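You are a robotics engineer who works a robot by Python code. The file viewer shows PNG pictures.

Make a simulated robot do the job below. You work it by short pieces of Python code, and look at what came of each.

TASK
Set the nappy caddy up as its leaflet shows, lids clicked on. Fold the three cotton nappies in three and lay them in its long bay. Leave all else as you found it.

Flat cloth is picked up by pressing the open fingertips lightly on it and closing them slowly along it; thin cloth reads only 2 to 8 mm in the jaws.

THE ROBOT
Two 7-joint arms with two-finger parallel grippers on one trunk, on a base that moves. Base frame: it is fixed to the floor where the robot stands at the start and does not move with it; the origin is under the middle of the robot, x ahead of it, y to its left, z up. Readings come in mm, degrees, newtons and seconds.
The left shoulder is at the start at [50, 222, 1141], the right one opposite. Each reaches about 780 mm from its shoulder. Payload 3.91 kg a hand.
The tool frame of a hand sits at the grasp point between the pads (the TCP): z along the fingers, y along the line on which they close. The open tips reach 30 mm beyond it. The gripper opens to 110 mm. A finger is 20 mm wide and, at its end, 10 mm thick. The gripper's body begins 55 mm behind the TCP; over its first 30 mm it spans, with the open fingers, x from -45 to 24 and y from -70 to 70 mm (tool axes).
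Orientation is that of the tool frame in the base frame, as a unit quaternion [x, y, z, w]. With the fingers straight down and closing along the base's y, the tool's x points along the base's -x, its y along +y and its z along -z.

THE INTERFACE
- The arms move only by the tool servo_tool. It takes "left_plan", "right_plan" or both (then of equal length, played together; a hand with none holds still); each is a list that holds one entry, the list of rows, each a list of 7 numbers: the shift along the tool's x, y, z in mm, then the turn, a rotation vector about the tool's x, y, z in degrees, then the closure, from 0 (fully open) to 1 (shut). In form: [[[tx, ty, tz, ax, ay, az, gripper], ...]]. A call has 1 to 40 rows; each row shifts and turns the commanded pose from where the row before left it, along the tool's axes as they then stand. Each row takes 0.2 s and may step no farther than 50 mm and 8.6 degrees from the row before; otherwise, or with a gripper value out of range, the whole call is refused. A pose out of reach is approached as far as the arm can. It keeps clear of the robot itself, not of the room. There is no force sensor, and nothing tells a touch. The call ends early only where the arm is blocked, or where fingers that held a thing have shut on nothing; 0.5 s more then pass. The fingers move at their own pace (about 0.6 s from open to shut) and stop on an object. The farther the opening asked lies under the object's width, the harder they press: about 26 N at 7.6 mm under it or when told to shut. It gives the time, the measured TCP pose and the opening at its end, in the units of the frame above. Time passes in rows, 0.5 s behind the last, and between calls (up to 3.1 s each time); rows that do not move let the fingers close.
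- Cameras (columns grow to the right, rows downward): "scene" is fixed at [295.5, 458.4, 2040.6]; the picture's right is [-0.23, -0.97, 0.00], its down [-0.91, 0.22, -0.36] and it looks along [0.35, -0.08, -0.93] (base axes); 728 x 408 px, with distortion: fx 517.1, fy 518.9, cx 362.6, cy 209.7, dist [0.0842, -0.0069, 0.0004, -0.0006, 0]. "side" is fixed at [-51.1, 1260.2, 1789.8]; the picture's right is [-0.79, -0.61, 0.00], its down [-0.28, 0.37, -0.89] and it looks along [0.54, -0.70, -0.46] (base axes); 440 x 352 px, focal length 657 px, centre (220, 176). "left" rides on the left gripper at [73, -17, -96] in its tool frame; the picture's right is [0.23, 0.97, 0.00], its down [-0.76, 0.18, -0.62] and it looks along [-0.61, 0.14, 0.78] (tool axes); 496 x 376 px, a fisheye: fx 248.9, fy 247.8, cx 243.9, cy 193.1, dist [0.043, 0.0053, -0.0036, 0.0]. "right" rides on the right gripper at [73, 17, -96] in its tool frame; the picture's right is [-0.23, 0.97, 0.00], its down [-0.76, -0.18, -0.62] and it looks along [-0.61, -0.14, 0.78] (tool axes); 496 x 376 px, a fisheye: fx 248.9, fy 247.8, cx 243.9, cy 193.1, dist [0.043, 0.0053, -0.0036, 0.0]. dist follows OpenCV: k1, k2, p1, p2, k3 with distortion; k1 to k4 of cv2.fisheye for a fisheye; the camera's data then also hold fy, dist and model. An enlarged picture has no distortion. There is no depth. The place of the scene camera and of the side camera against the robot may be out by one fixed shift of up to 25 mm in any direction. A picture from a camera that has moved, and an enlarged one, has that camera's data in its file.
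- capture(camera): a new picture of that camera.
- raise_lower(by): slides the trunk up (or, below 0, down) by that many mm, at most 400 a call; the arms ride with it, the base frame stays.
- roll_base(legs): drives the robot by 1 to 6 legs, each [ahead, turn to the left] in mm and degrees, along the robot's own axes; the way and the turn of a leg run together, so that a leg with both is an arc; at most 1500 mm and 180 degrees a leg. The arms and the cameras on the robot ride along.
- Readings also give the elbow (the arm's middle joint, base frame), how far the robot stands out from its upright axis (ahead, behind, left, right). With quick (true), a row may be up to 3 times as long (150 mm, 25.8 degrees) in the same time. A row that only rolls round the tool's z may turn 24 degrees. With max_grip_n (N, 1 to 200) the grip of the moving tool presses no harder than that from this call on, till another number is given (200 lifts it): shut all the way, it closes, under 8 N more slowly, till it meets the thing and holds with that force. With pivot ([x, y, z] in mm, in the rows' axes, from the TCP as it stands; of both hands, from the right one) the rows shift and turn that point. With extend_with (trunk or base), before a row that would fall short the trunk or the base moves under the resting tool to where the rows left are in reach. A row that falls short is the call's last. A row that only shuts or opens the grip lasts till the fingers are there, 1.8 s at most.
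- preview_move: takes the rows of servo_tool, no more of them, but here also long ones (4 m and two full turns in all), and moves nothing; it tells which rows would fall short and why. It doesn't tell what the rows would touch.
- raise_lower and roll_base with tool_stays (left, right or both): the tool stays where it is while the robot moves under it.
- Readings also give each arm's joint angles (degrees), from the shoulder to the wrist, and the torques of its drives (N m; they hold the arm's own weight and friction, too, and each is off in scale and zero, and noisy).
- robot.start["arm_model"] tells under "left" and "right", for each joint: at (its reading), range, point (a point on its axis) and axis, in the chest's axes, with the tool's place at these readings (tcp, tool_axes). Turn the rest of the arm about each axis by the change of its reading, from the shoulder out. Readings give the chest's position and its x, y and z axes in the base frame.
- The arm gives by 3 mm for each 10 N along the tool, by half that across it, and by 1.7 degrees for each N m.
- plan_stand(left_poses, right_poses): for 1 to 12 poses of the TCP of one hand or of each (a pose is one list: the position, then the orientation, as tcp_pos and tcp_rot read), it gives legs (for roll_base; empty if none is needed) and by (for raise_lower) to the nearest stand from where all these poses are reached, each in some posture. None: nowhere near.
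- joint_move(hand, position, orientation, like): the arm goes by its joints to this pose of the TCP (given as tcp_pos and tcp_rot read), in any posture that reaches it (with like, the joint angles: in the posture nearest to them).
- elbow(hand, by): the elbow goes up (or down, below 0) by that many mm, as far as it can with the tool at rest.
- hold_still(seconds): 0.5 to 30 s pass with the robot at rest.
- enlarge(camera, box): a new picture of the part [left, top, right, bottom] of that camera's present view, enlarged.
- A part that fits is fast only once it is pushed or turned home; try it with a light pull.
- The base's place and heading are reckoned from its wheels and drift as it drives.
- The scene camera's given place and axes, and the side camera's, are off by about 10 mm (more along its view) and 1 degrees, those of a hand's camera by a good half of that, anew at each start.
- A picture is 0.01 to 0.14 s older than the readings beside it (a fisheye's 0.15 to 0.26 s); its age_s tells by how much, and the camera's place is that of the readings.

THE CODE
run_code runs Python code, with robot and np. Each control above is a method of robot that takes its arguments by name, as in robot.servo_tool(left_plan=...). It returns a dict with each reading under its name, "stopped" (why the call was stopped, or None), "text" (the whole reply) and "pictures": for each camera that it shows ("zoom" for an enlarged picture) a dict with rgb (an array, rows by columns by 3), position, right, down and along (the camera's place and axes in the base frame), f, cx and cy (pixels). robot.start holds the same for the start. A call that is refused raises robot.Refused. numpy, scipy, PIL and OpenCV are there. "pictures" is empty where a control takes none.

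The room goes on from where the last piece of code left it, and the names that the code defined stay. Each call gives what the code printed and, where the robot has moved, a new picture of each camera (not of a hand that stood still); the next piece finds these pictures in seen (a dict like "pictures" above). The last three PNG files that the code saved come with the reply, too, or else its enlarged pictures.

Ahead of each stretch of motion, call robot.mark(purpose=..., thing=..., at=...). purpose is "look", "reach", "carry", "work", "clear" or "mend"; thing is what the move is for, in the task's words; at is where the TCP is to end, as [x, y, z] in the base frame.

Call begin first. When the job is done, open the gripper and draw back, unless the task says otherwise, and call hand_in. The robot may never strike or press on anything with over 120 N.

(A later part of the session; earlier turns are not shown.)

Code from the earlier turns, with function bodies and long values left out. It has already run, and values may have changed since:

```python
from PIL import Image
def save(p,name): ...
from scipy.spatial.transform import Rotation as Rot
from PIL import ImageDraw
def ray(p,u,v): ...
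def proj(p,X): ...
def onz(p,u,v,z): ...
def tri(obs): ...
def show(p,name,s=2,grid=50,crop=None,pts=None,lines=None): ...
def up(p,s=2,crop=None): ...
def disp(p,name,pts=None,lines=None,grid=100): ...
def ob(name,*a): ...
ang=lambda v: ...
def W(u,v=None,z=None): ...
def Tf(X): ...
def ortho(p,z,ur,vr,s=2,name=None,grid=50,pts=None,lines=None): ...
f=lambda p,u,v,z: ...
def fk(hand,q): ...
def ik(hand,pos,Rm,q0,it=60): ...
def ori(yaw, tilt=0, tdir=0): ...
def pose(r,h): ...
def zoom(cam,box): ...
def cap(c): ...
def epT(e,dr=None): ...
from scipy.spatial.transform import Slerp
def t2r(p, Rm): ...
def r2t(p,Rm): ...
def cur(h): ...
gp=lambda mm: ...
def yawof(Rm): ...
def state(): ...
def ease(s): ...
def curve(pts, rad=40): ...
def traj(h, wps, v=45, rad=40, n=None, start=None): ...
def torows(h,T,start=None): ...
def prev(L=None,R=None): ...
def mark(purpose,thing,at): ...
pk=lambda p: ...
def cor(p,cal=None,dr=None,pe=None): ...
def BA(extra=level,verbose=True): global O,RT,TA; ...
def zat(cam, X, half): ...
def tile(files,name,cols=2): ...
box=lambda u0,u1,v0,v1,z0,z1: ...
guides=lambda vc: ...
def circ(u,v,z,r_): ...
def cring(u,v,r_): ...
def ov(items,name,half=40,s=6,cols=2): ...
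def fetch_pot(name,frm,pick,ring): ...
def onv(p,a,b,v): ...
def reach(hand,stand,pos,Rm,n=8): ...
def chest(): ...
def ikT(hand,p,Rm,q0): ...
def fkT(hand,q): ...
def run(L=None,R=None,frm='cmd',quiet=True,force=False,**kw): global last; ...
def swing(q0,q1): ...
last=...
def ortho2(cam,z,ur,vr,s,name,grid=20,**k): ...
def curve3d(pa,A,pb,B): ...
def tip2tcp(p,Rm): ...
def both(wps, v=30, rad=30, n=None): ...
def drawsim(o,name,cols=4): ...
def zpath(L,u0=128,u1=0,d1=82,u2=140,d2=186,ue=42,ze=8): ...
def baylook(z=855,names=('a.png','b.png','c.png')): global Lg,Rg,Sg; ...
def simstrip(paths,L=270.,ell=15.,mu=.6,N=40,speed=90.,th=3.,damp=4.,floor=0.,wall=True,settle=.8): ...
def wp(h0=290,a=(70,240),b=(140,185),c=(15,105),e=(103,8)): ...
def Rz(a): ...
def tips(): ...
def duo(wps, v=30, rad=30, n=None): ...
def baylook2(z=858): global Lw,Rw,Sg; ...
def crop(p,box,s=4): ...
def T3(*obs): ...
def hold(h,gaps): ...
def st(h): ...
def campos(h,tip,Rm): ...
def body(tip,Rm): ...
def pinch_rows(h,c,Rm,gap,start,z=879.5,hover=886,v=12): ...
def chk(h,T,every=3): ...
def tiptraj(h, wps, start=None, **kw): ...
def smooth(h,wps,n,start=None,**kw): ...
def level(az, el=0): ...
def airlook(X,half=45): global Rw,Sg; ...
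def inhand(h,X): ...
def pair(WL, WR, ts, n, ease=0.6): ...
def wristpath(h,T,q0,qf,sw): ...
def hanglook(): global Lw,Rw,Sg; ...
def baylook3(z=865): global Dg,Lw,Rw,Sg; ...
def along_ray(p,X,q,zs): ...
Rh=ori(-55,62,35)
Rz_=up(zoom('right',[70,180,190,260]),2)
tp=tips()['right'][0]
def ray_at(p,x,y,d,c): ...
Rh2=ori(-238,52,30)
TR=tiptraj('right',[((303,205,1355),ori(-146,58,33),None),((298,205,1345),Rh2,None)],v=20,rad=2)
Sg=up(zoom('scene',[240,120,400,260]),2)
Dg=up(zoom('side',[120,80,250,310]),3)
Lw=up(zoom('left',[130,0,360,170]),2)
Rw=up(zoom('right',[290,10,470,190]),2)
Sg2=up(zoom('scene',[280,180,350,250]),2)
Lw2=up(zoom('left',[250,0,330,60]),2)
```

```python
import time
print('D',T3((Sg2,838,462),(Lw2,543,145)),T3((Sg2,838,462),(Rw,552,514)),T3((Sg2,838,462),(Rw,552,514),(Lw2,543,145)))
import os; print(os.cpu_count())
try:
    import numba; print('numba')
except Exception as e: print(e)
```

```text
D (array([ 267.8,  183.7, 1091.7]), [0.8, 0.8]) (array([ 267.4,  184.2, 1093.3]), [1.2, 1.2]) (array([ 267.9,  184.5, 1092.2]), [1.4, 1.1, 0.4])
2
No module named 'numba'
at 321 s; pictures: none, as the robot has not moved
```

```python
import scipy.sparse as sp_
from scipy.linalg import solveh_banded
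from scipy.spatial import cKDTree
class Drape:
    def __init__(s,ell=16.,na=22,nb=25,La=290.,Lb=325.,k=500.,ksh=150.,fold=True):
        s.na,s.nb=na,nb; ha=La/(na-1); hb=Lb/(nb-1); s.ha,s.hb=ha,hb; N=na*nb; s.N=N
        I=np.arange(N).reshape(nb,na); s.I=I; s.ab=np.c_[(np.arange(N)%na)*ha,(np.arange(N)//na)*hb]
        E=[(I[:,:-1],I[:,1:],k),(I[:-1],I[1:],k),(I[:-1,:-1],I[1:,1:],ksh),(I[:-1,1:],I[1:,:-1],ksh)]
        s.i=np.concatenate([e[0].ravel() for e in E]); s.j=np.concatenate([e[1].ravel() for e in E]); s.k=np.concatenate([np.full(e[0].size,e[2]) for e in E])
        s.l0=np.linalg.norm(s.ab[s.i]-s.ab[s.j],axis=1)
        def D(ids,cs):
            n=ids[0].size; return sp_.csr_matrix((np.concatenate([np.full(n,c) for c in cs]),(np.tile(np.arange(n),len(cs)),np.concatenate([x.ravel() for x in ids]))),shape=(n,N))
        A=D([I[:,:-2],I[:,1:-1],I[:,2:]],[1,-2,1])/ha**2; B=D([I[:-2],I[1:-1],I[2:]],[1,-2,1])/hb**2; C=D([I[:-1,:-1],I[1:,1:],I[:-1,1:],I[1:,:-1]],[1,1,-1,-1])/(ha*hb)
        s.Kb=(ell**3*(A.T@A+B.T@B+2*C.T@C)).tocsr()
        s.bw=3*(2*na)+3; K3=sp_.triu(sp_.kron(s.Kb,sp_.eye(3))).tocoo(); s.H0=np.zeros((s.bw+1,3*N)); m=K3.data!=0; np.add.at(s.H0,(s.bw+K3.row[m]-K3.col[m],K3.col[m]),K3.data[m])
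        s.pin=np.array([I[r,c] for r in range(3) for c in range(2)])
        s.loc=np.array([[8-c*ha,([1.5,0,-1.5][r] if fold else 0),([0,-hb,0][r] if fold else (r-2)*hb)] for r in range(3) for c in range(2)],float)
        a,b=np.meshgrid(range(3),range(3),indexing='ij'); a=a.ravel(); b=b.ravel(); up_=a<=b; s.up_=up_
        lo=np.minimum(s.i,s.j)[:,None]; hi=np.maximum(s.i,s.j)[:,None]; fl=lambda r,c:((s.bw+r-c)*3*N+c).ravel()
        s.ix=np.r_[fl(3*lo+a[up_],3*lo+b[up_]),fl(3*hi+a[up_],3*hi+b[up_]),fl(3*lo+a,3*hi+b)]
    def init(s,tip,Rm):
        r=np.arange(s.N)//s.na; z=(r-2)*s.hb
        L=np.c_[8-s.ab[:,0],np.where(r>=2,-z-1.5,np.where(r==1,0,1.5)),np.where(r==1,-s.hb,0.)]
        s.x=L@Rm.T+tip
    def step(s,tip,Rm,c=.02,it=2,floor=None):
        x=s.x; xp=x.copy(); P=s.loc@Rm.T+tip
        for _ in range(it):
            d=x[s.j]-x[s.i]; l=np.linalg.norm(d,axis=1); e=d/l[:,None]; fs=(s.k*(l-s.l0))[:,None]*e
            g=s.Kb@x+c*(x-xp); g[:,2]+=1
            for q in range(3): g[:,q]+=np.bincount(s.j,fs[:,q],s.N)-np.bincount(s.i,fs[:,q],s.N)
            t=np.maximum(0,1-s.l0/l); Hs=(s.k[:,None,None]*((1-t)[:,None,None]*e[:,:,None]*e[:,None,:]+t[:,None,None]*np.eye(3))).reshape(-1,9)
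            H=s.H0+np.bincount(s.ix,np.r_[Hs[:,s.up_].ravel(),Hs[:,s.up_].ravel(),-Hs.ravel()],s.H0.size).reshape(s.H0.shape)
            dg=np.full(s.N,c); g[s.pin]+=3000*(x[s.pin]-P); dg[s.pin]+=3000
            pr=cKDTree(x).query_pairs(12.,output_type='ndarray')
            if len(pr):
                pr=pr[np.linalg.norm(s.ab[pr[:,0]]-s.ab[pr[:,1]],axis=1)>60]; w=x[pr[:,0]]-x[pr[:,1]]; dd=np.linalg.norm(w,axis=1)[:,None]; fc=.6*(12-dd)*w/dd
                np.subtract.at(g,pr[:,0],fc); np.add.at(g,pr[:,1],fc); np.add.at(dg,pr.ravel(),.5)
            H[-1]+=np.repeat(dg,3)
            if floor is not None:
                m=x[:,2]<floor; g[m,2]+=5*(x[m,2]-floor); H[-1,3*np.nonzero(m)[0]+2]+=5
            dx=solveh_banded(H,g.ravel(),check_finite=False).reshape(-1,3); mx=np.abs(dx).max(); x=x-dx*min(1,8/mx)
        s.x=x
    def go(s,poses,settle=60,**k):
        for tip,Rm in poses: s.step(tip,Rm,**k)
        for _ in range(settle): s.step(tip,Rm,**k)
        return s.x.copy()
def poses(W_,n):
    t=np.linspace(0,len(W_)-1,n); RR=Slerp(range(len(W_)),Rot.from_matrix(np.array([w[1] for w in W_])))(t).as_matrix(); P=np.array([w[0] for w in W_],float)
    return [(np.array([np.interp(x,range(len(W_)),P[:,k]) for k in range(3)]),R_) for x,R_ in zip(t,RR)]
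def drawdrape(items,name,na=22,nb=25):
    im=Image.new('RGB',(330*min(4,len(items)),330*((len(items)+3)//4)),'white'); d=ImageDraw.Draw(im)
    for n,(lab,x,tip) in enumerate(items):
        X=x.reshape(nb,na,3)-tip; ox,oy=165+330*(n%4),165+330*(n//4); T=lambda P:[(ox-1.2*p[1],oy-1.2*p[0]) for p in P]
        d.rectangle([ox-165,oy-165,ox+165,oy+165],outline='grey'); d.text((ox-160,oy-160),lab,fill='black')
        d.line(T(X[0]),fill='red'); d.line(T(X[:,0]),fill='blue'); d.line(T(X[:,-1]),fill='red',width=3); d.line(T(X[-1]),fill='blue',width=3)
        for l_,p in(('D',X[0,-1]),('B',X[-1,0]),('C',X[-1,-1]),('+',np.zeros(3))): d.text(T([p])[0],l_+(' %d'%p[2] if l_!='+' else ''),fill='black')
    im.save(name)
t0=time.time(); items=[]; S2_={}
c0=np.array([300.,200,1350])
for ell in(14.,18.):
    M=Drape(ell); M.init(c0,ori(-55,90,35)); x=M.go(poses([(c0,ori(-55,90,35)),(c0,Rh)],60),settle=200); items.append(('s1 %g'%ell,x,c0))
    x=M.go(poses([(c0,Rh),(c0,ori(-146,58,33))],120),settle=30); items.append(('mid',x,c0))
    x=M.go(poses([(c0,ori(-146,58,33)),(c0,Rh2)],120),settle=0); items.append(('s2 moving',x,c0))
    x=M.go([(c0,Rh2)],settle=200); items.append(('s2',x,c0)); S2_[ell]=x
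    print(time.time()-t0)
drawdrape(items,'a.png')
```

```text
3.3745689392089844
6.83179783821106
at 321 s; pictures: a.png
```

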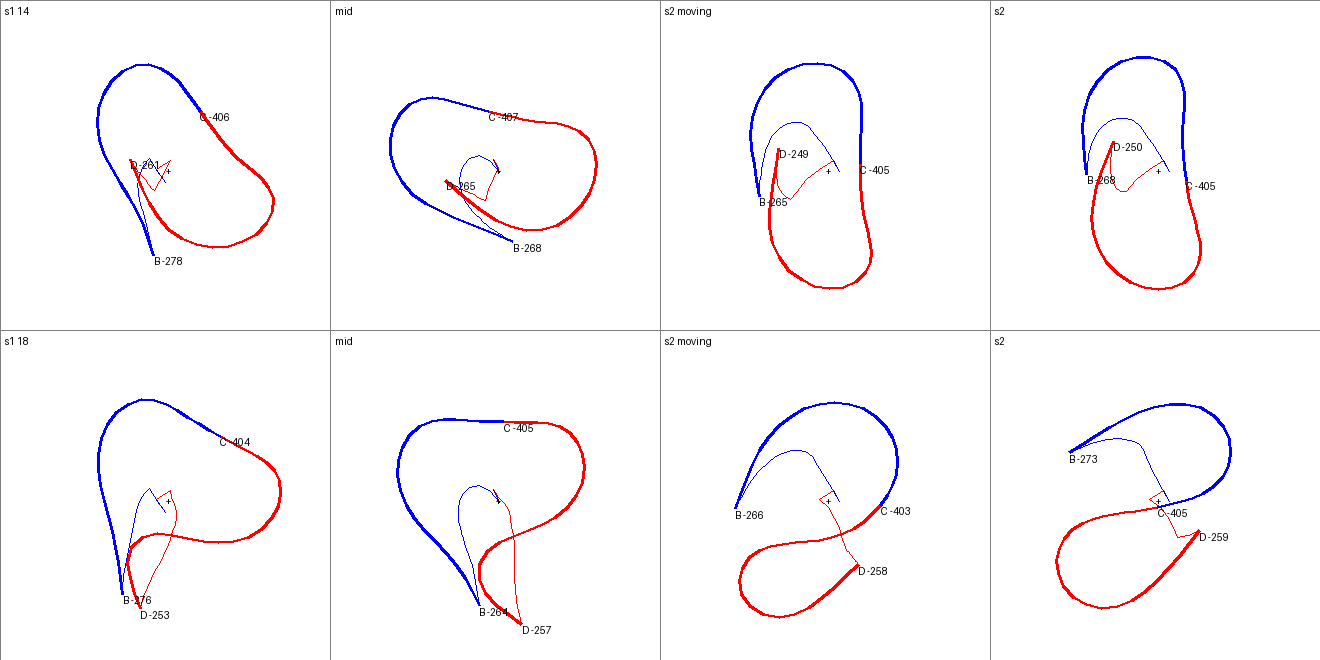

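```python
items=[]; S2_={}
for ell in(16.,18.,20.,23.):
    M=Drape(ell); M.x=None
    M0=Drape(18.); 
    if 'xS' not in globals():
        M0.init(c0,ori(-55,90,35)); M0.go(poses([(c0,ori(-55,90,35)),(c0,Rh)],60),settle=200); M0.go(poses([(c0,Rh),(c0,ori(-146,58,33)),(c0,Rh2)],240),settle=300); xS=M0.x.copy()
    M.x=xS.copy(); x=M.go([(c0,Rh2)],settle=400,c=.005); items.append(('s2 %g'%ell,x,c0)); S2_[ell]=x
for ell in(16.,18.,20.,23.):
    M=Drape(ell); M.x=S2_[ell].copy(); x=M.go(poses([(c0,Rh2),(c0,ori(-146,58,33)),(c0,Rh)],240),settle=400,c=.005); items.append(('s1 %g'%ell,x,c0))
drawdrape(items,'a.png')
tp=tips()['right'][0]
print('C',ray_at(Lw,388,535,405,tp)-tp)
for nm,p,(x,y),d in[('lf',Sg,(392,715),350),('lf2',Sg,(500,767),335),('lf3',Sg,(620,725),305),('w',Sg,(650,635),280),('D',Sg,(760,551),256),('rf',Sg,(820,622),325),('rf2',Rw,(760,370),320),('rf3',Rw,(620,220),305),('rf4',Rw,(480,310),295)]: print(nm,np.round(ray_at(p,x,y,d,tp)-tp))
```

```text
C [-219.6  328.6  -89. ]
lf [   7.  108. -333.]
lf2 [ -30.   80. -324.]
lf3 [ -42.   37. -300.]
w [ -25.   16. -278.]
D [ -23.  -28. -253.]
rf [ -31.  -42. -321.]
rf2 [ -38.  -51. -314.]
rf3 [  20.  -67. -297.]
rf4 [  37.  -40. -290.]
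at 321 s; pictures: a.png
```

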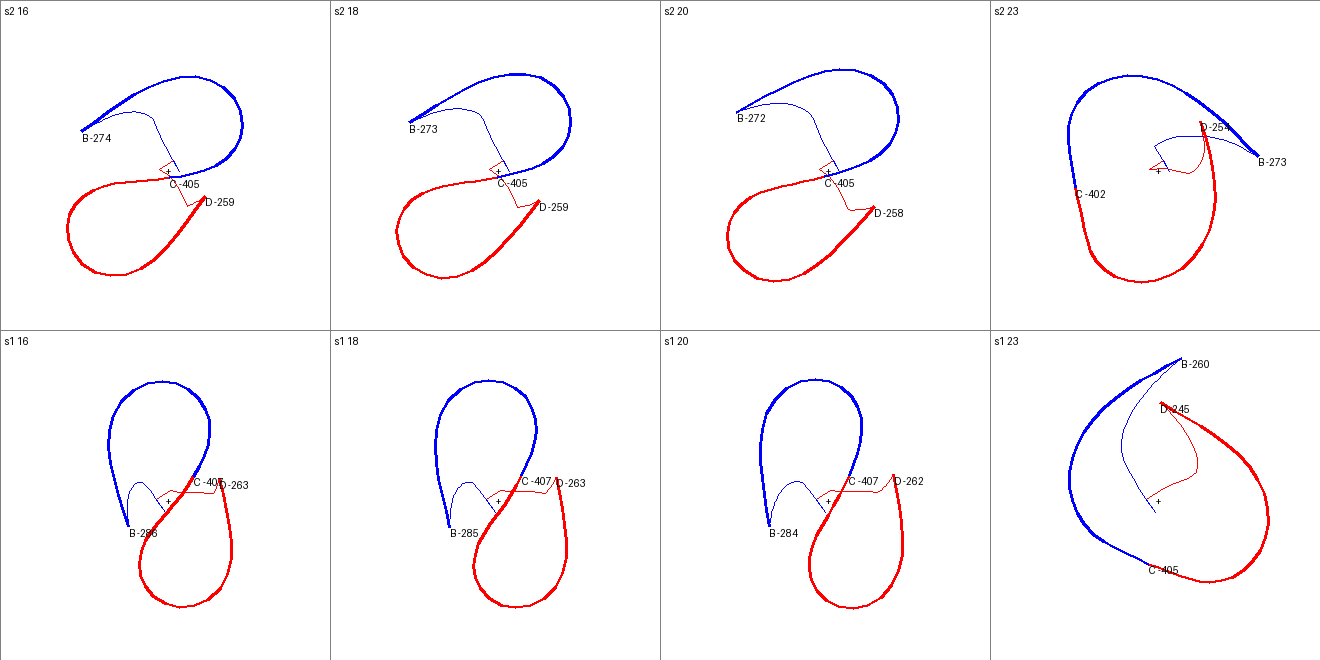

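```python
items=[]
M=Drape(17.)
cands=[('roll-200',ori(-200,52,30)),('roll-170',ori(-170,52,30)),('roll-140',ori(-140,52,30)),('roll-270',ori(-270,52,30)),('roll-300',ori(-300,52,30)),('t25',ori(-238,25,30)),('t0',ori(-238,0,30)),('t90',ori(-238,90,30)),('-270 t35,0',ori(-270,35,0)),('-300 t20,-20',ori(-300,20,-20)),('-200 t80,60',ori(-200,80,60)),('-200 t50,70',ori(-200,50,70))]
for lab,R_ in cands:
    M.x=S2_[18.].copy(); x=M.go(poses([(c0,Rh2),(c0,R_)],100),settle=200,c=.005); items.append((lab,x,c0))
drawdrape(items,'a.png')
```

```text
at 321 s; pictures: a.png
```

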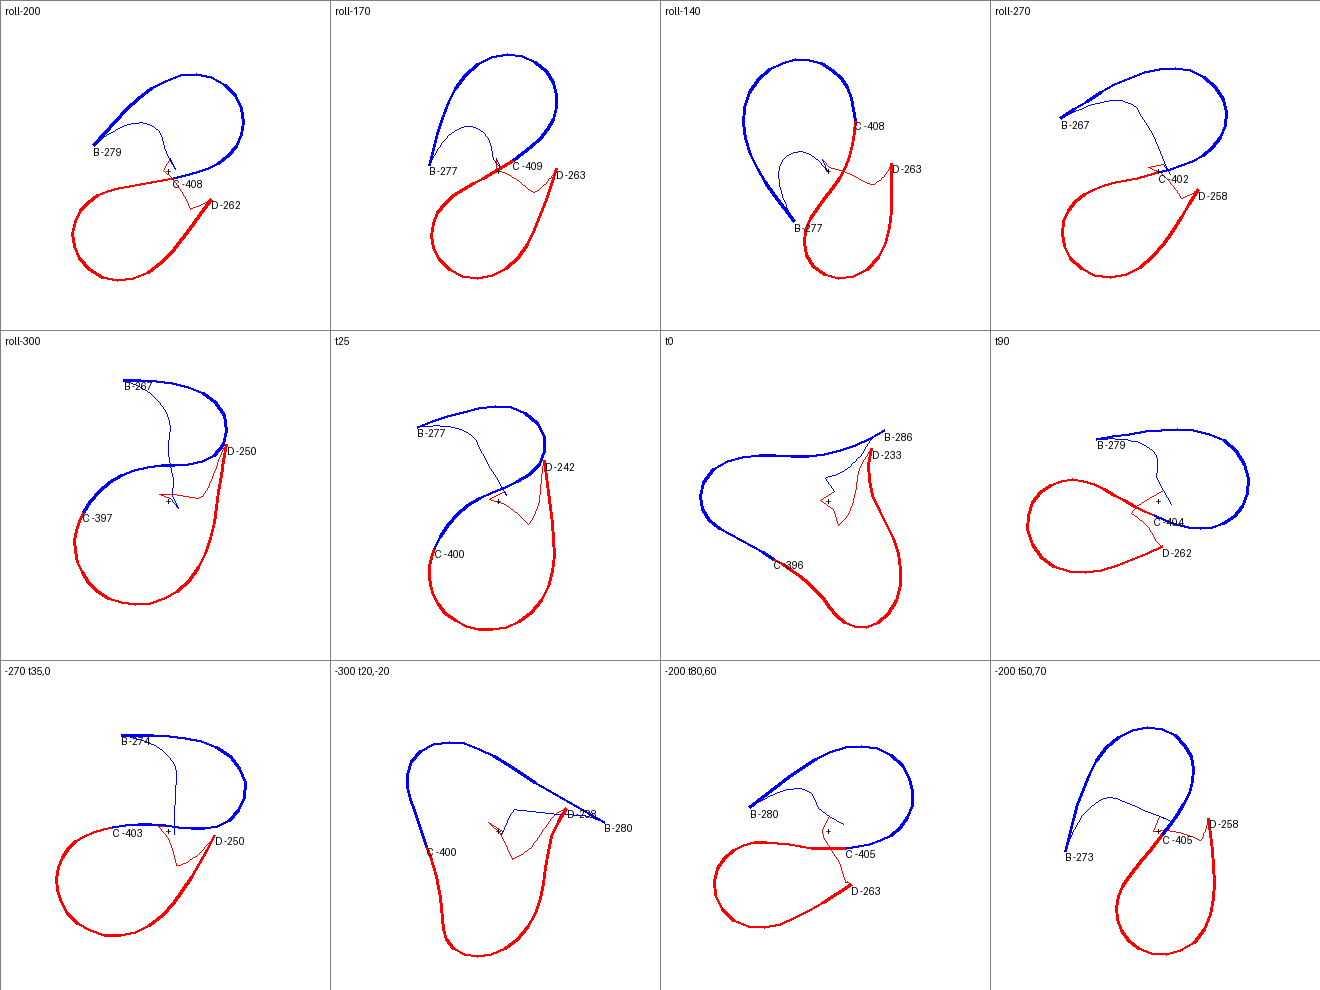

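```python
Rh3=ori(-183,46,85)
TR=smooth('right',[((290,215,1345),Rh3,None)],14)
Rs=Rot.from_matrix(np.array([Rh2]+[x[1] for x in TR])); print(np.degrees((Rs[:-1].inv()*Rs[1:]).magnitude()).max()); chk('right',TR,6)
mark('carry','purple cotton nappy: turn its free corner to the left hand',tip2tcp((290,215,1345),Rh3))
run(R=TR)
Sg=up(zoom('scene',[240,140,400,280]),2); disp(Sg,'a.png')
Dg=up(zoom('side',[120,80,250,310]),3); disp(Dg,'b.png')
Lw=up(zoom('left',[130,0,360,170]),2); disp(Lw,'c.png')
```

```text
7.07740752488581
right 0 [123, 44, -82, 80, -86, 74, 106] 0.0
right 6 [118, 39, -75, 61, -68, 83, 69] 0.0
right 12 [122, 14, -74, 5, -62, 110, 24] 3.2
right 13 [122, 12, -73, 3, -63, 111, 22] 5.3
right 14 rows; at [ 284.9  190.3 1367.6] off [-3.  -0.  -1.4] [0.5, -0.1, -1.2] gap 2.5 q [121, 16, -75, 11, -60, 108, 27]
at 325 s; pictures: scene, right, side, a.png, b.png, c.png
```

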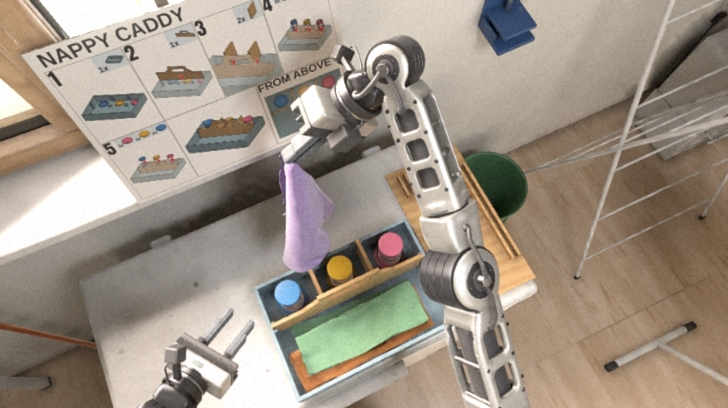

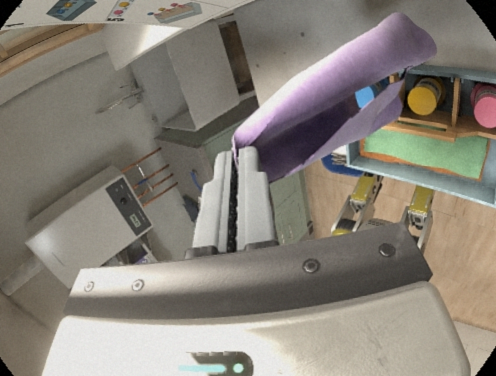

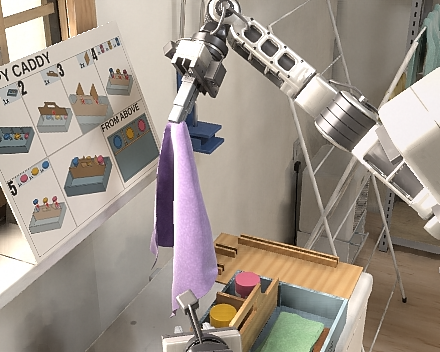

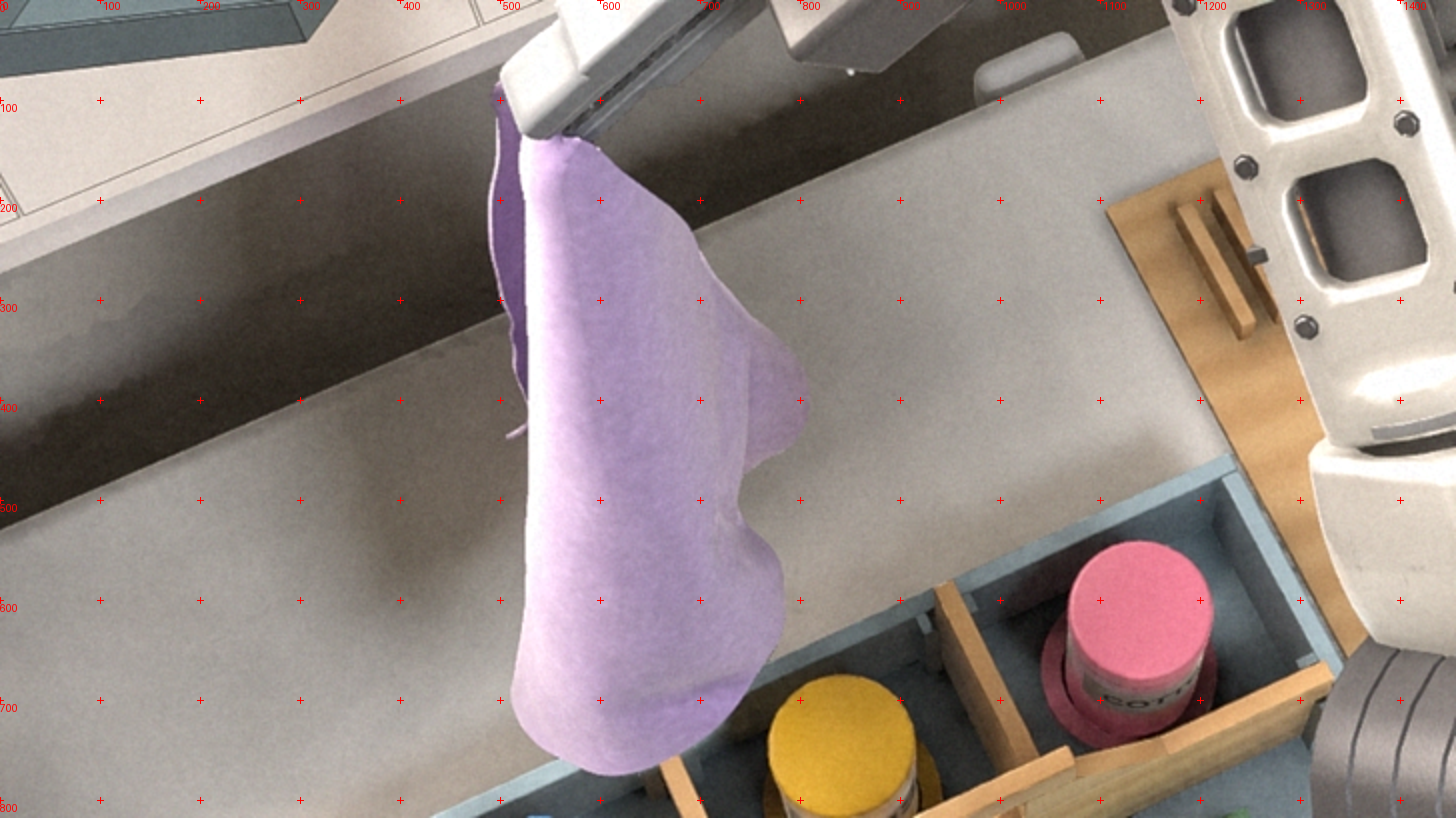

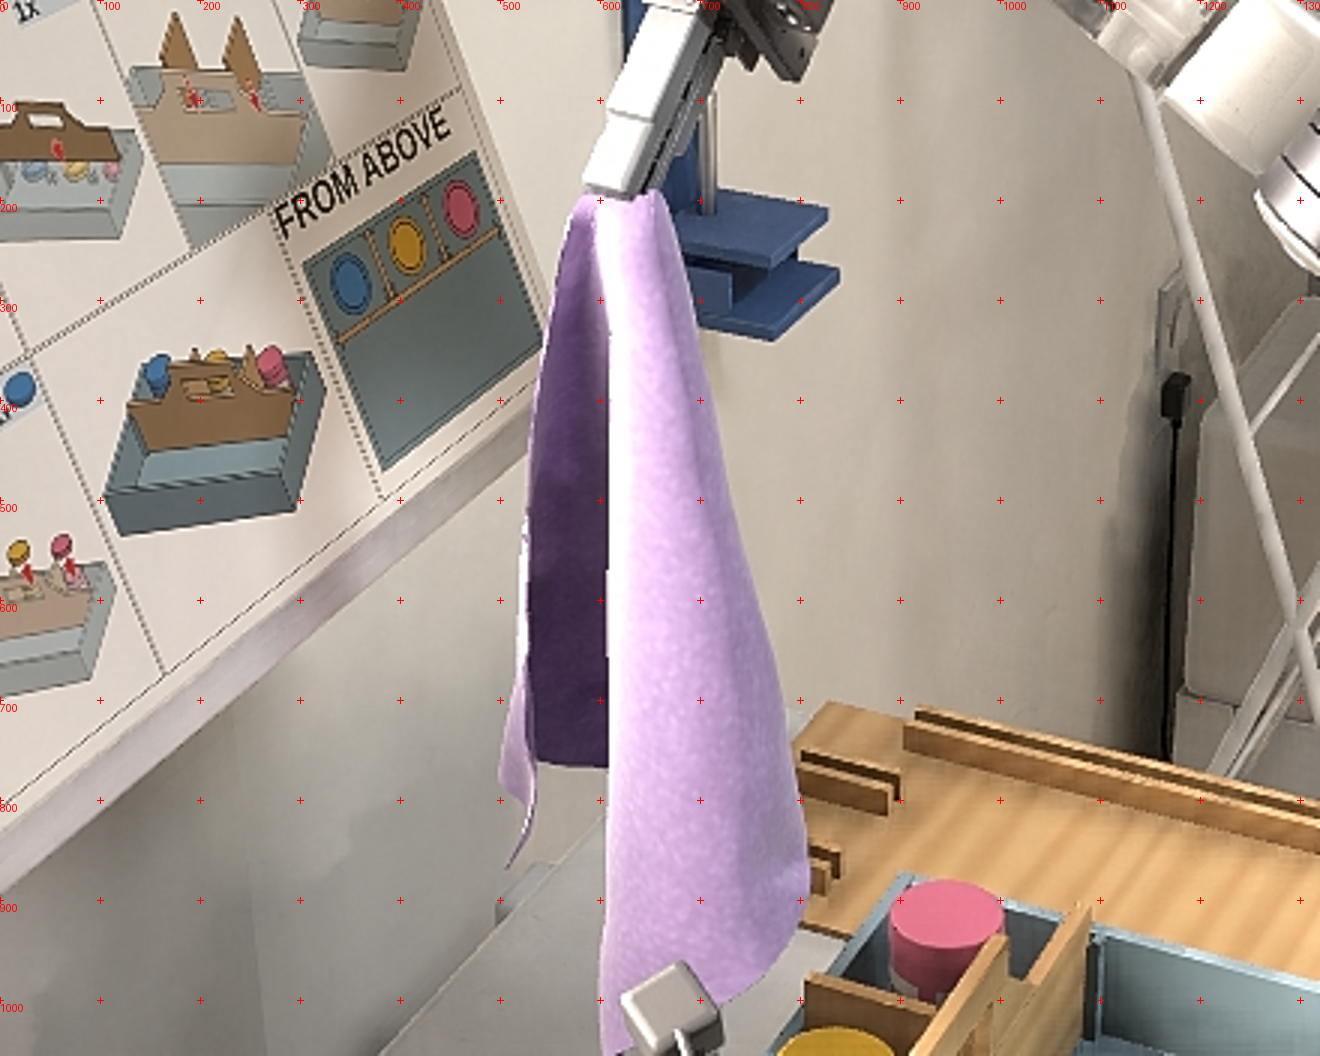

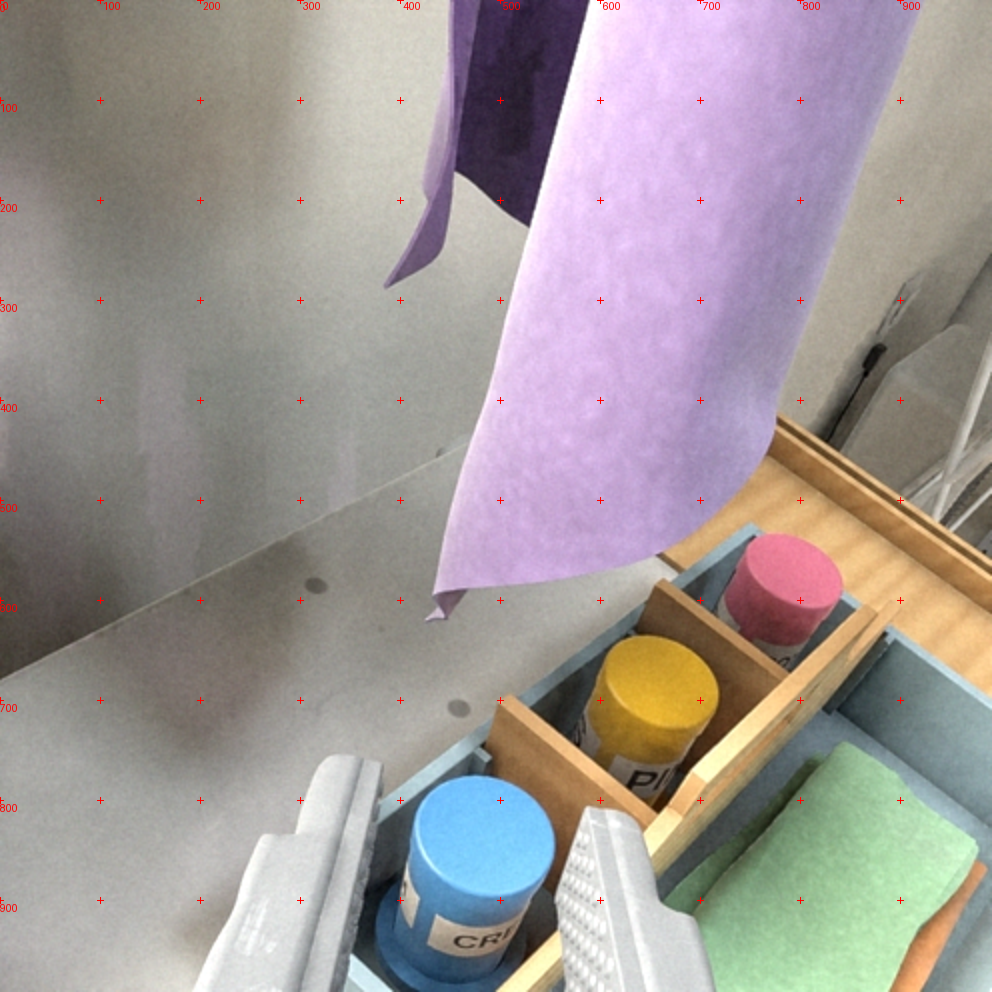

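```python
Lw2=up(zoom('left',[200,0,270,70]),2); disp(Lw2,'b.png')
Sg2=up(zoom('scene',[270,180,310,220]),2); disp(Sg2,'a.png')
Dg2=up(zoom('side',[140,240,180,290]),2); disp(Dg2,'c.png')
print('B',T3((Sg,507,436),(Lw,386,288)),T3((Sg,507,436),(Dg,506,869),(Lw,386,288)))
print(tips())
```

```text
B (array([ 325.3,  252.5, 1056.5]), [0.6, 0.6]) (array([ 326. ,  252.6, 1056. ]), [0.2, 0.9, 1.1])
{'left': (array([ 170.,  390., 1075.]), array([[ 0.2, -0.8,  0.5],
       [-0.3, -0.6, -0.7],
       [ 0.9,  0. , -0.4]])), 'right': (array([ 290.,  215., 1345.]), array([[ 1. , -0. ,  0.1],
       [-0.1, -0.7,  0.7],
       [ 0. , -0.7, -0.7]]))}
at 325 s; pictures: b.png, a.png, c.png
```

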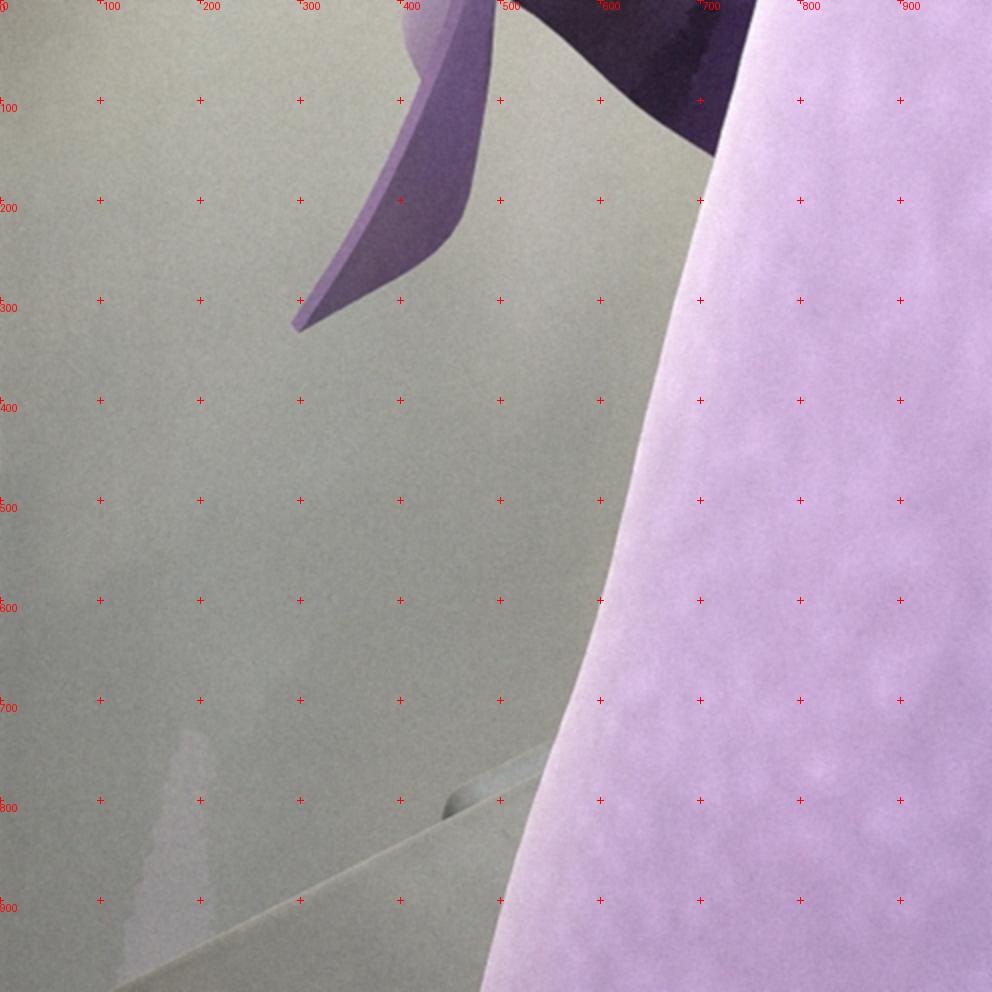

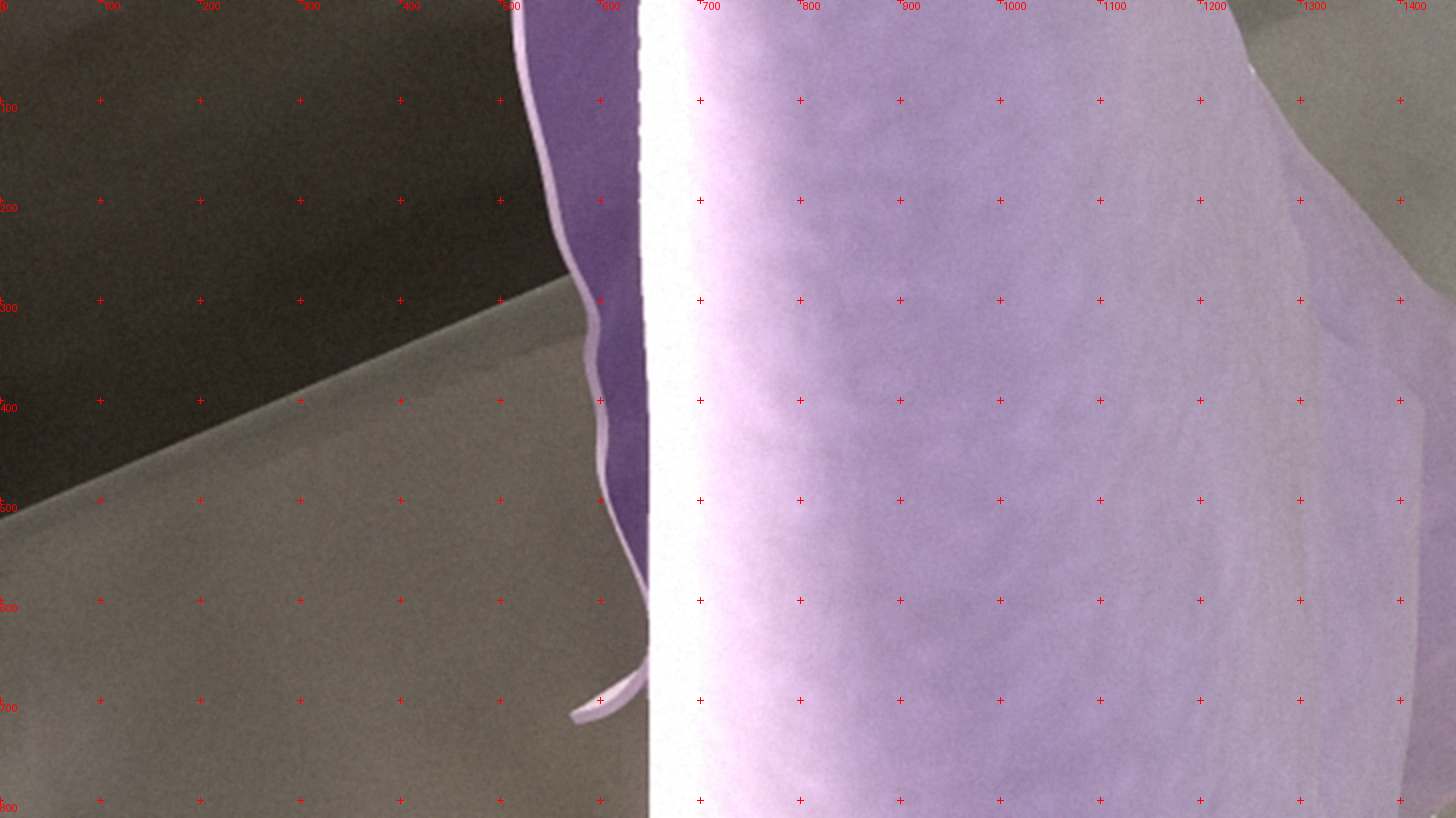

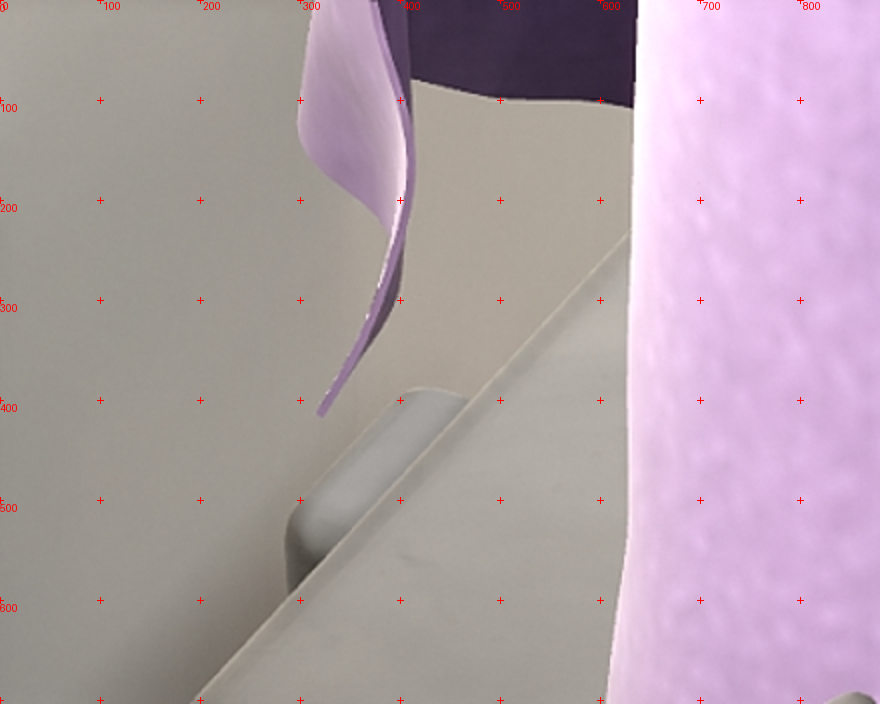

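```python
edgeS=[(573,718),(610,705),(645,670),(655,630),(645,590),(622,535),(602,470),(602,420),(590,355),(594,310),(555,220),(535,135),(517,30)]
edgeL=[(296,326),(330,268),(375,195),(415,110),(460,5)]
for X,e in curve3d(Lw2,edgeL,Sg2,edgeS): print('edge',np.round(X,1),e)
edgeD=[(319,415),(355,350),(385,285),(405,215),(410,150),(395,75),(376,0)]
for X,e in curve3d(Dg2,edgeD,Sg2,edgeS): print('edgeD',np.round(X,1),e)
hemL=[(300,332),(380,288),(440,248),(468,200),(482,120),(492,40)]
for X,e in curve3d(Lw2,hemL,Dg2,[(322,417),(365,350),(398,300),(403,262),(390,232),(355,195),(310,160),(298,125)]): print('hem',np.round(X,1),e)
print(T3((Lw2,403,40),(Dg2,298,125)))
for z in (1060,1040,1020,1000): print(z,f(Sg,527,440,z),f(Sg,525,600,z),f(Sg,512,690,z))
print(T3((Lw,433,597),(Sg,512,690)))
```

```text
edge [ 324.8  253.2 1056.9] 0.0
edge [ 322.1  251.6 1063. ] 0.0
edge [ 319.2  249.2 1070.2] 0.0
edge [ 317.   247.1 1077.7] 0.0
edge [ 313.3  246.6 1087.3] 0.0
edgeD [ 333.   243.1 1047. ] 0.0
edgeD [ 326.   244.2 1060.5] 0.0
edgeD [ 315.4  253.  1079.6] 0.0
edgeD [ 317.4  243.5 1084.4] 0.0
edgeD [ 316.8  242.5 1094.4] 0.0
edgeD [ 318.7  242.2 1105.6] 0.0
edgeD [ 321.4  241.6 1116.3] 0.0
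hem [ 327.4  249.5 1054.3] 0.0
hem [ 330.   234.1 1054. ] 0.0
hem [ 332.3  221.6 1054.2] 0.0
hem [ 341.3  207.1 1051.9] 0.5
hem [ 329.5  223.8 1067.1] 2.2
hem [ 316.7  242.  1081.8] 3.5
(array([ 364.8,  193.1, 1055.3]), [0.1, 0.1])
1060 [ 320.1  247.2 1060. ] [ 267.4  269.6 1060. ] [ 240.4  285.4 1060. ]
1040 [ 328.2  247.1 1040. ] [ 274.4  270.  1040. ] [ 246.8  286.1 1040. ]
1020 [ 336.3  247.  1020. ] [ 281.5  270.3 1020. ] [ 253.3  286.8 1020. ]
1000 [ 344.4  246.9 1000. ] [ 288.5  270.7 1000. ] [ 259.8  287.5 1000. ]
(array([ 260.2,  287.9, 1004. ]), [1.8, 1.8])
at 325 s; pictures: none, as the robot has not moved
```

```python
Rq=level(-72,9); tB=np.array([328,231,1064.]); zq=Rq[:,2]
TL=tiptraj('left',[(tB-115*zq+[-12,0,0],Rq,34),(tB-52*zq,Rq,34)],v=[28,18],rad=45)
print(len(TL)); chk('left',TL,3); print(body(tB,Rq),campos('left',tB,Rq)); print(ikT('left',tip2tcp(tB,Rq),Rq,last['left_joint angles']))
mark('reach','purple cotton nappy: second corner',tip2tcp(tB-52*zq,Rq))
run(L=TL)
Lw=up(zoom('left',[170,20,330,200]),2); disp(Lw,'b.png')
Sg2=up(zoom('scene',[255,185,315,245]),2); disp(Sg2,'a.png')
Dg2=up(zoom('side',[120,230,190,320]),2); disp(Dg2,'c.png')
```

```text
10
left 0 [69, 48, -70, 114, -99, 33, -2] 0.0
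left 3 [63, 32, -60, 86, -65, 39, -50] 0.1
left 6 [64, 16, -55, 64, -58, 47, -67] 0.0
left 9 [65, 9, -55, 55, -58, 47, -70] 0.1
[[ 365.  343. 1034.]
 [ 232.  300. 1034.]
 [ 368.  333. 1102.]
 [ 235.  290. 1102.]] [ 307.9  348.  1156.5]
(array([ 67.4,  -2.1, -52.7,  41.2, -60.1,  47.9, -74.9]), np.float64(0.1650485079351235))
left 10 rows; at [ 302.2  313.  1077.9] off [0.6 0.8 0.4] [0.1, 0.1, -0.0] gap 34.2 q [65, 9, -55, 54, -59, 48, -70]
at 327 s; pictures: scene, left, side, b.png, a.png, c.png
```

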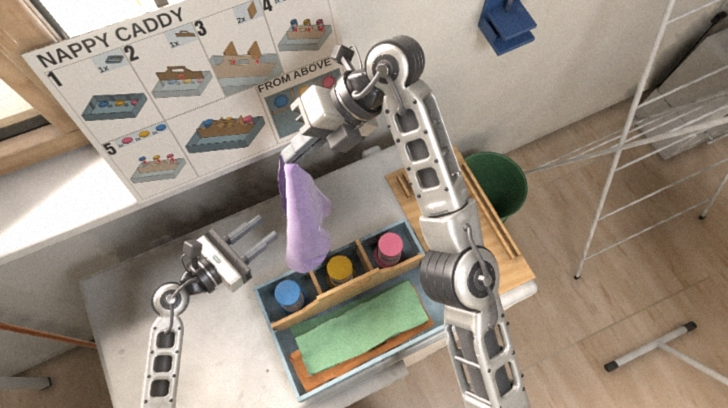

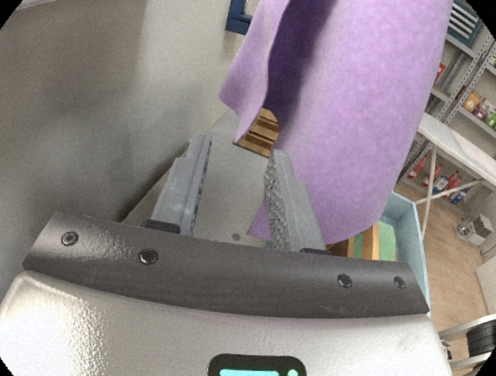

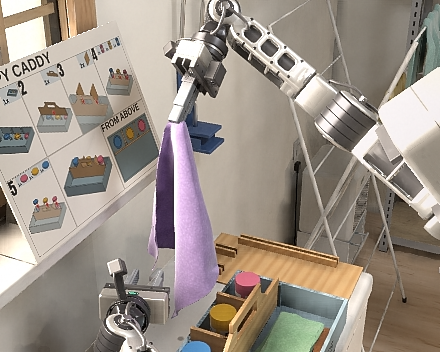

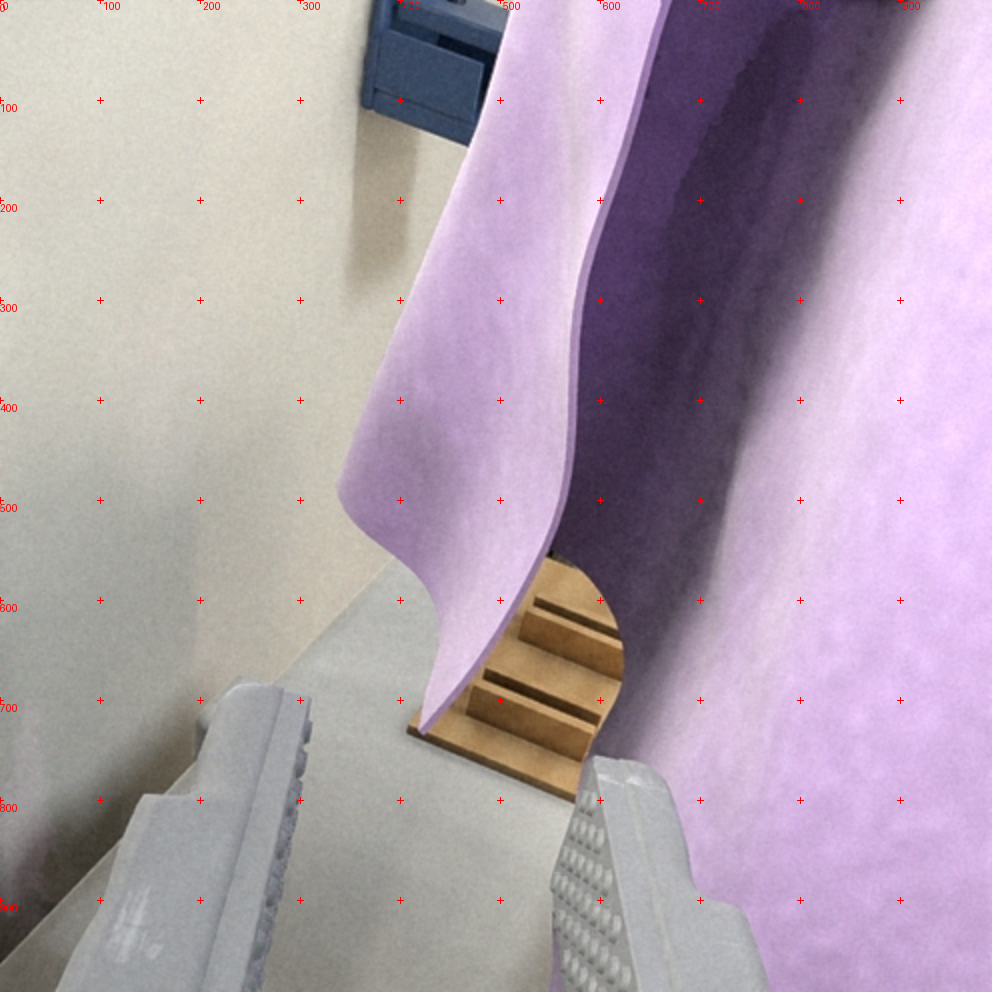

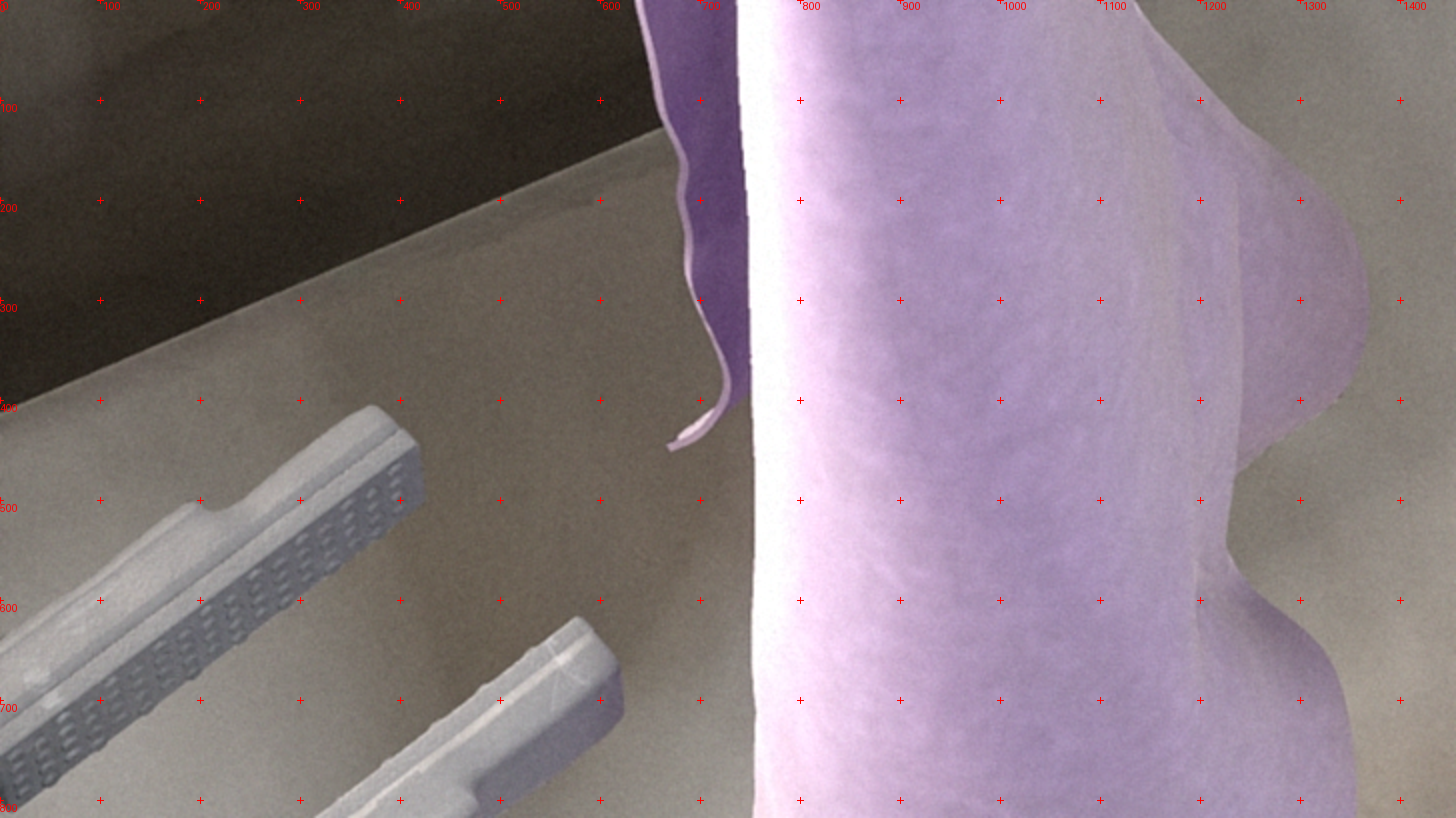

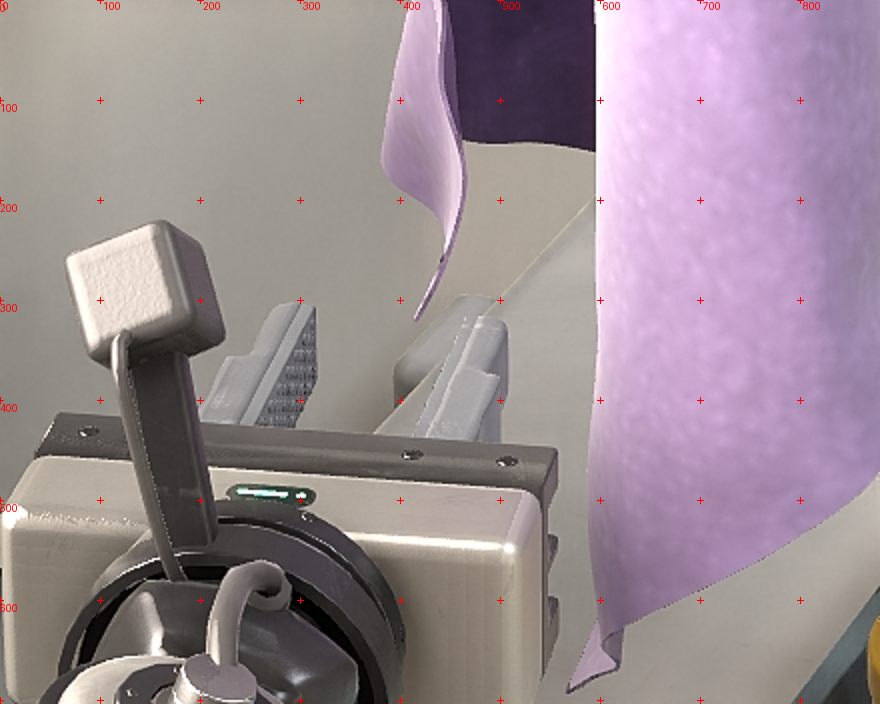

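```python
X,e=T3((Lw,422,734),(Sg2,669,448)); print(X,e,inhand('left',X))
eS=[(669,448),(700,438),(722,410),(729,380),(718,345),(700,305),(687,265),(688,230),(680,195),(684,160),(662,100)]
for X,e in curve3d(Lw,[(462,690),(505,628),(545,560),(570,470),(574,360)],Sg2,eS): print('edge',np.round(X,1),inhand('left',X))
for X,e in curve3d(Lw,[(430,680),(438,630),(420,578),(370,540),(338,492)],Dg2,[(416,321),(432,285),(446,255),(446,235),(430,210),(400,190),(381,160)]): print('hem',np.round(X,1),e,inhand('left',X))
```

```text
[ 320.7  258.5 1060.1] [1.1, 1.1] [-8.5 -0.8 25.2]
edge [ 319.1  250.3 1065.1] [-2.4  3.3 31.6]
edge [ 315.7  248.8 1076.8] [ 9.2  7.  30.1]
edge [ 313.1  247.4 1088.2] [20.5  9.9 28.8]
edge [ 313.6  246.3 1100.6] [33.1  9.8 28.1]
edge [ 317.2  246.1 1113.5] [45.9  6.4 27.3]
hem [ 326.8  240.3 1057.8] 0.0 [-7.7 -1.  44.5]
hem [ 329.8  230.7 1061.1] 0.0 [-2.9 -0.8 53.9]
hem [ 334.6  231.3 1069.2] 0.0 [ 5.3 -5.6 53.5]
hem [ 345.9  225.9 1069.2] 0.0 [  6.7 -14.7  62. ]
hem [ 354.6  219.7 1071.2] 0.8 [ 10.  -21.   70.2]
at 327 s; pictures: none, as the robot has not moved
```

```python
p0,Rq0=tips()['left']; tB=p0+Rq0@np.array([0.,2,51])
mark('reach','purple cotton nappy: second corner',tip2tcp(tB,Rq))
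TL=smooth('left',[(tB,Rq,34)],5)
run(L=TL)
Lw=up(zoom('left',[170,40,330,220]),2); disp(Lw,'b.png')
Sg2=up(zoom('scene',[255,185,315,245]),2); disp(Sg2,'a.png')
```

```text
left 5 rows; at [ 315.1  264.5 1070.2] off [-0.1  0.8  0.7] [0.2, 0.0, 0.0] gap 34.2 q [68, -1, -54, 43, -59, 47, -74]
at 329 s; pictures: scene, left, side, b.png, a.png
```

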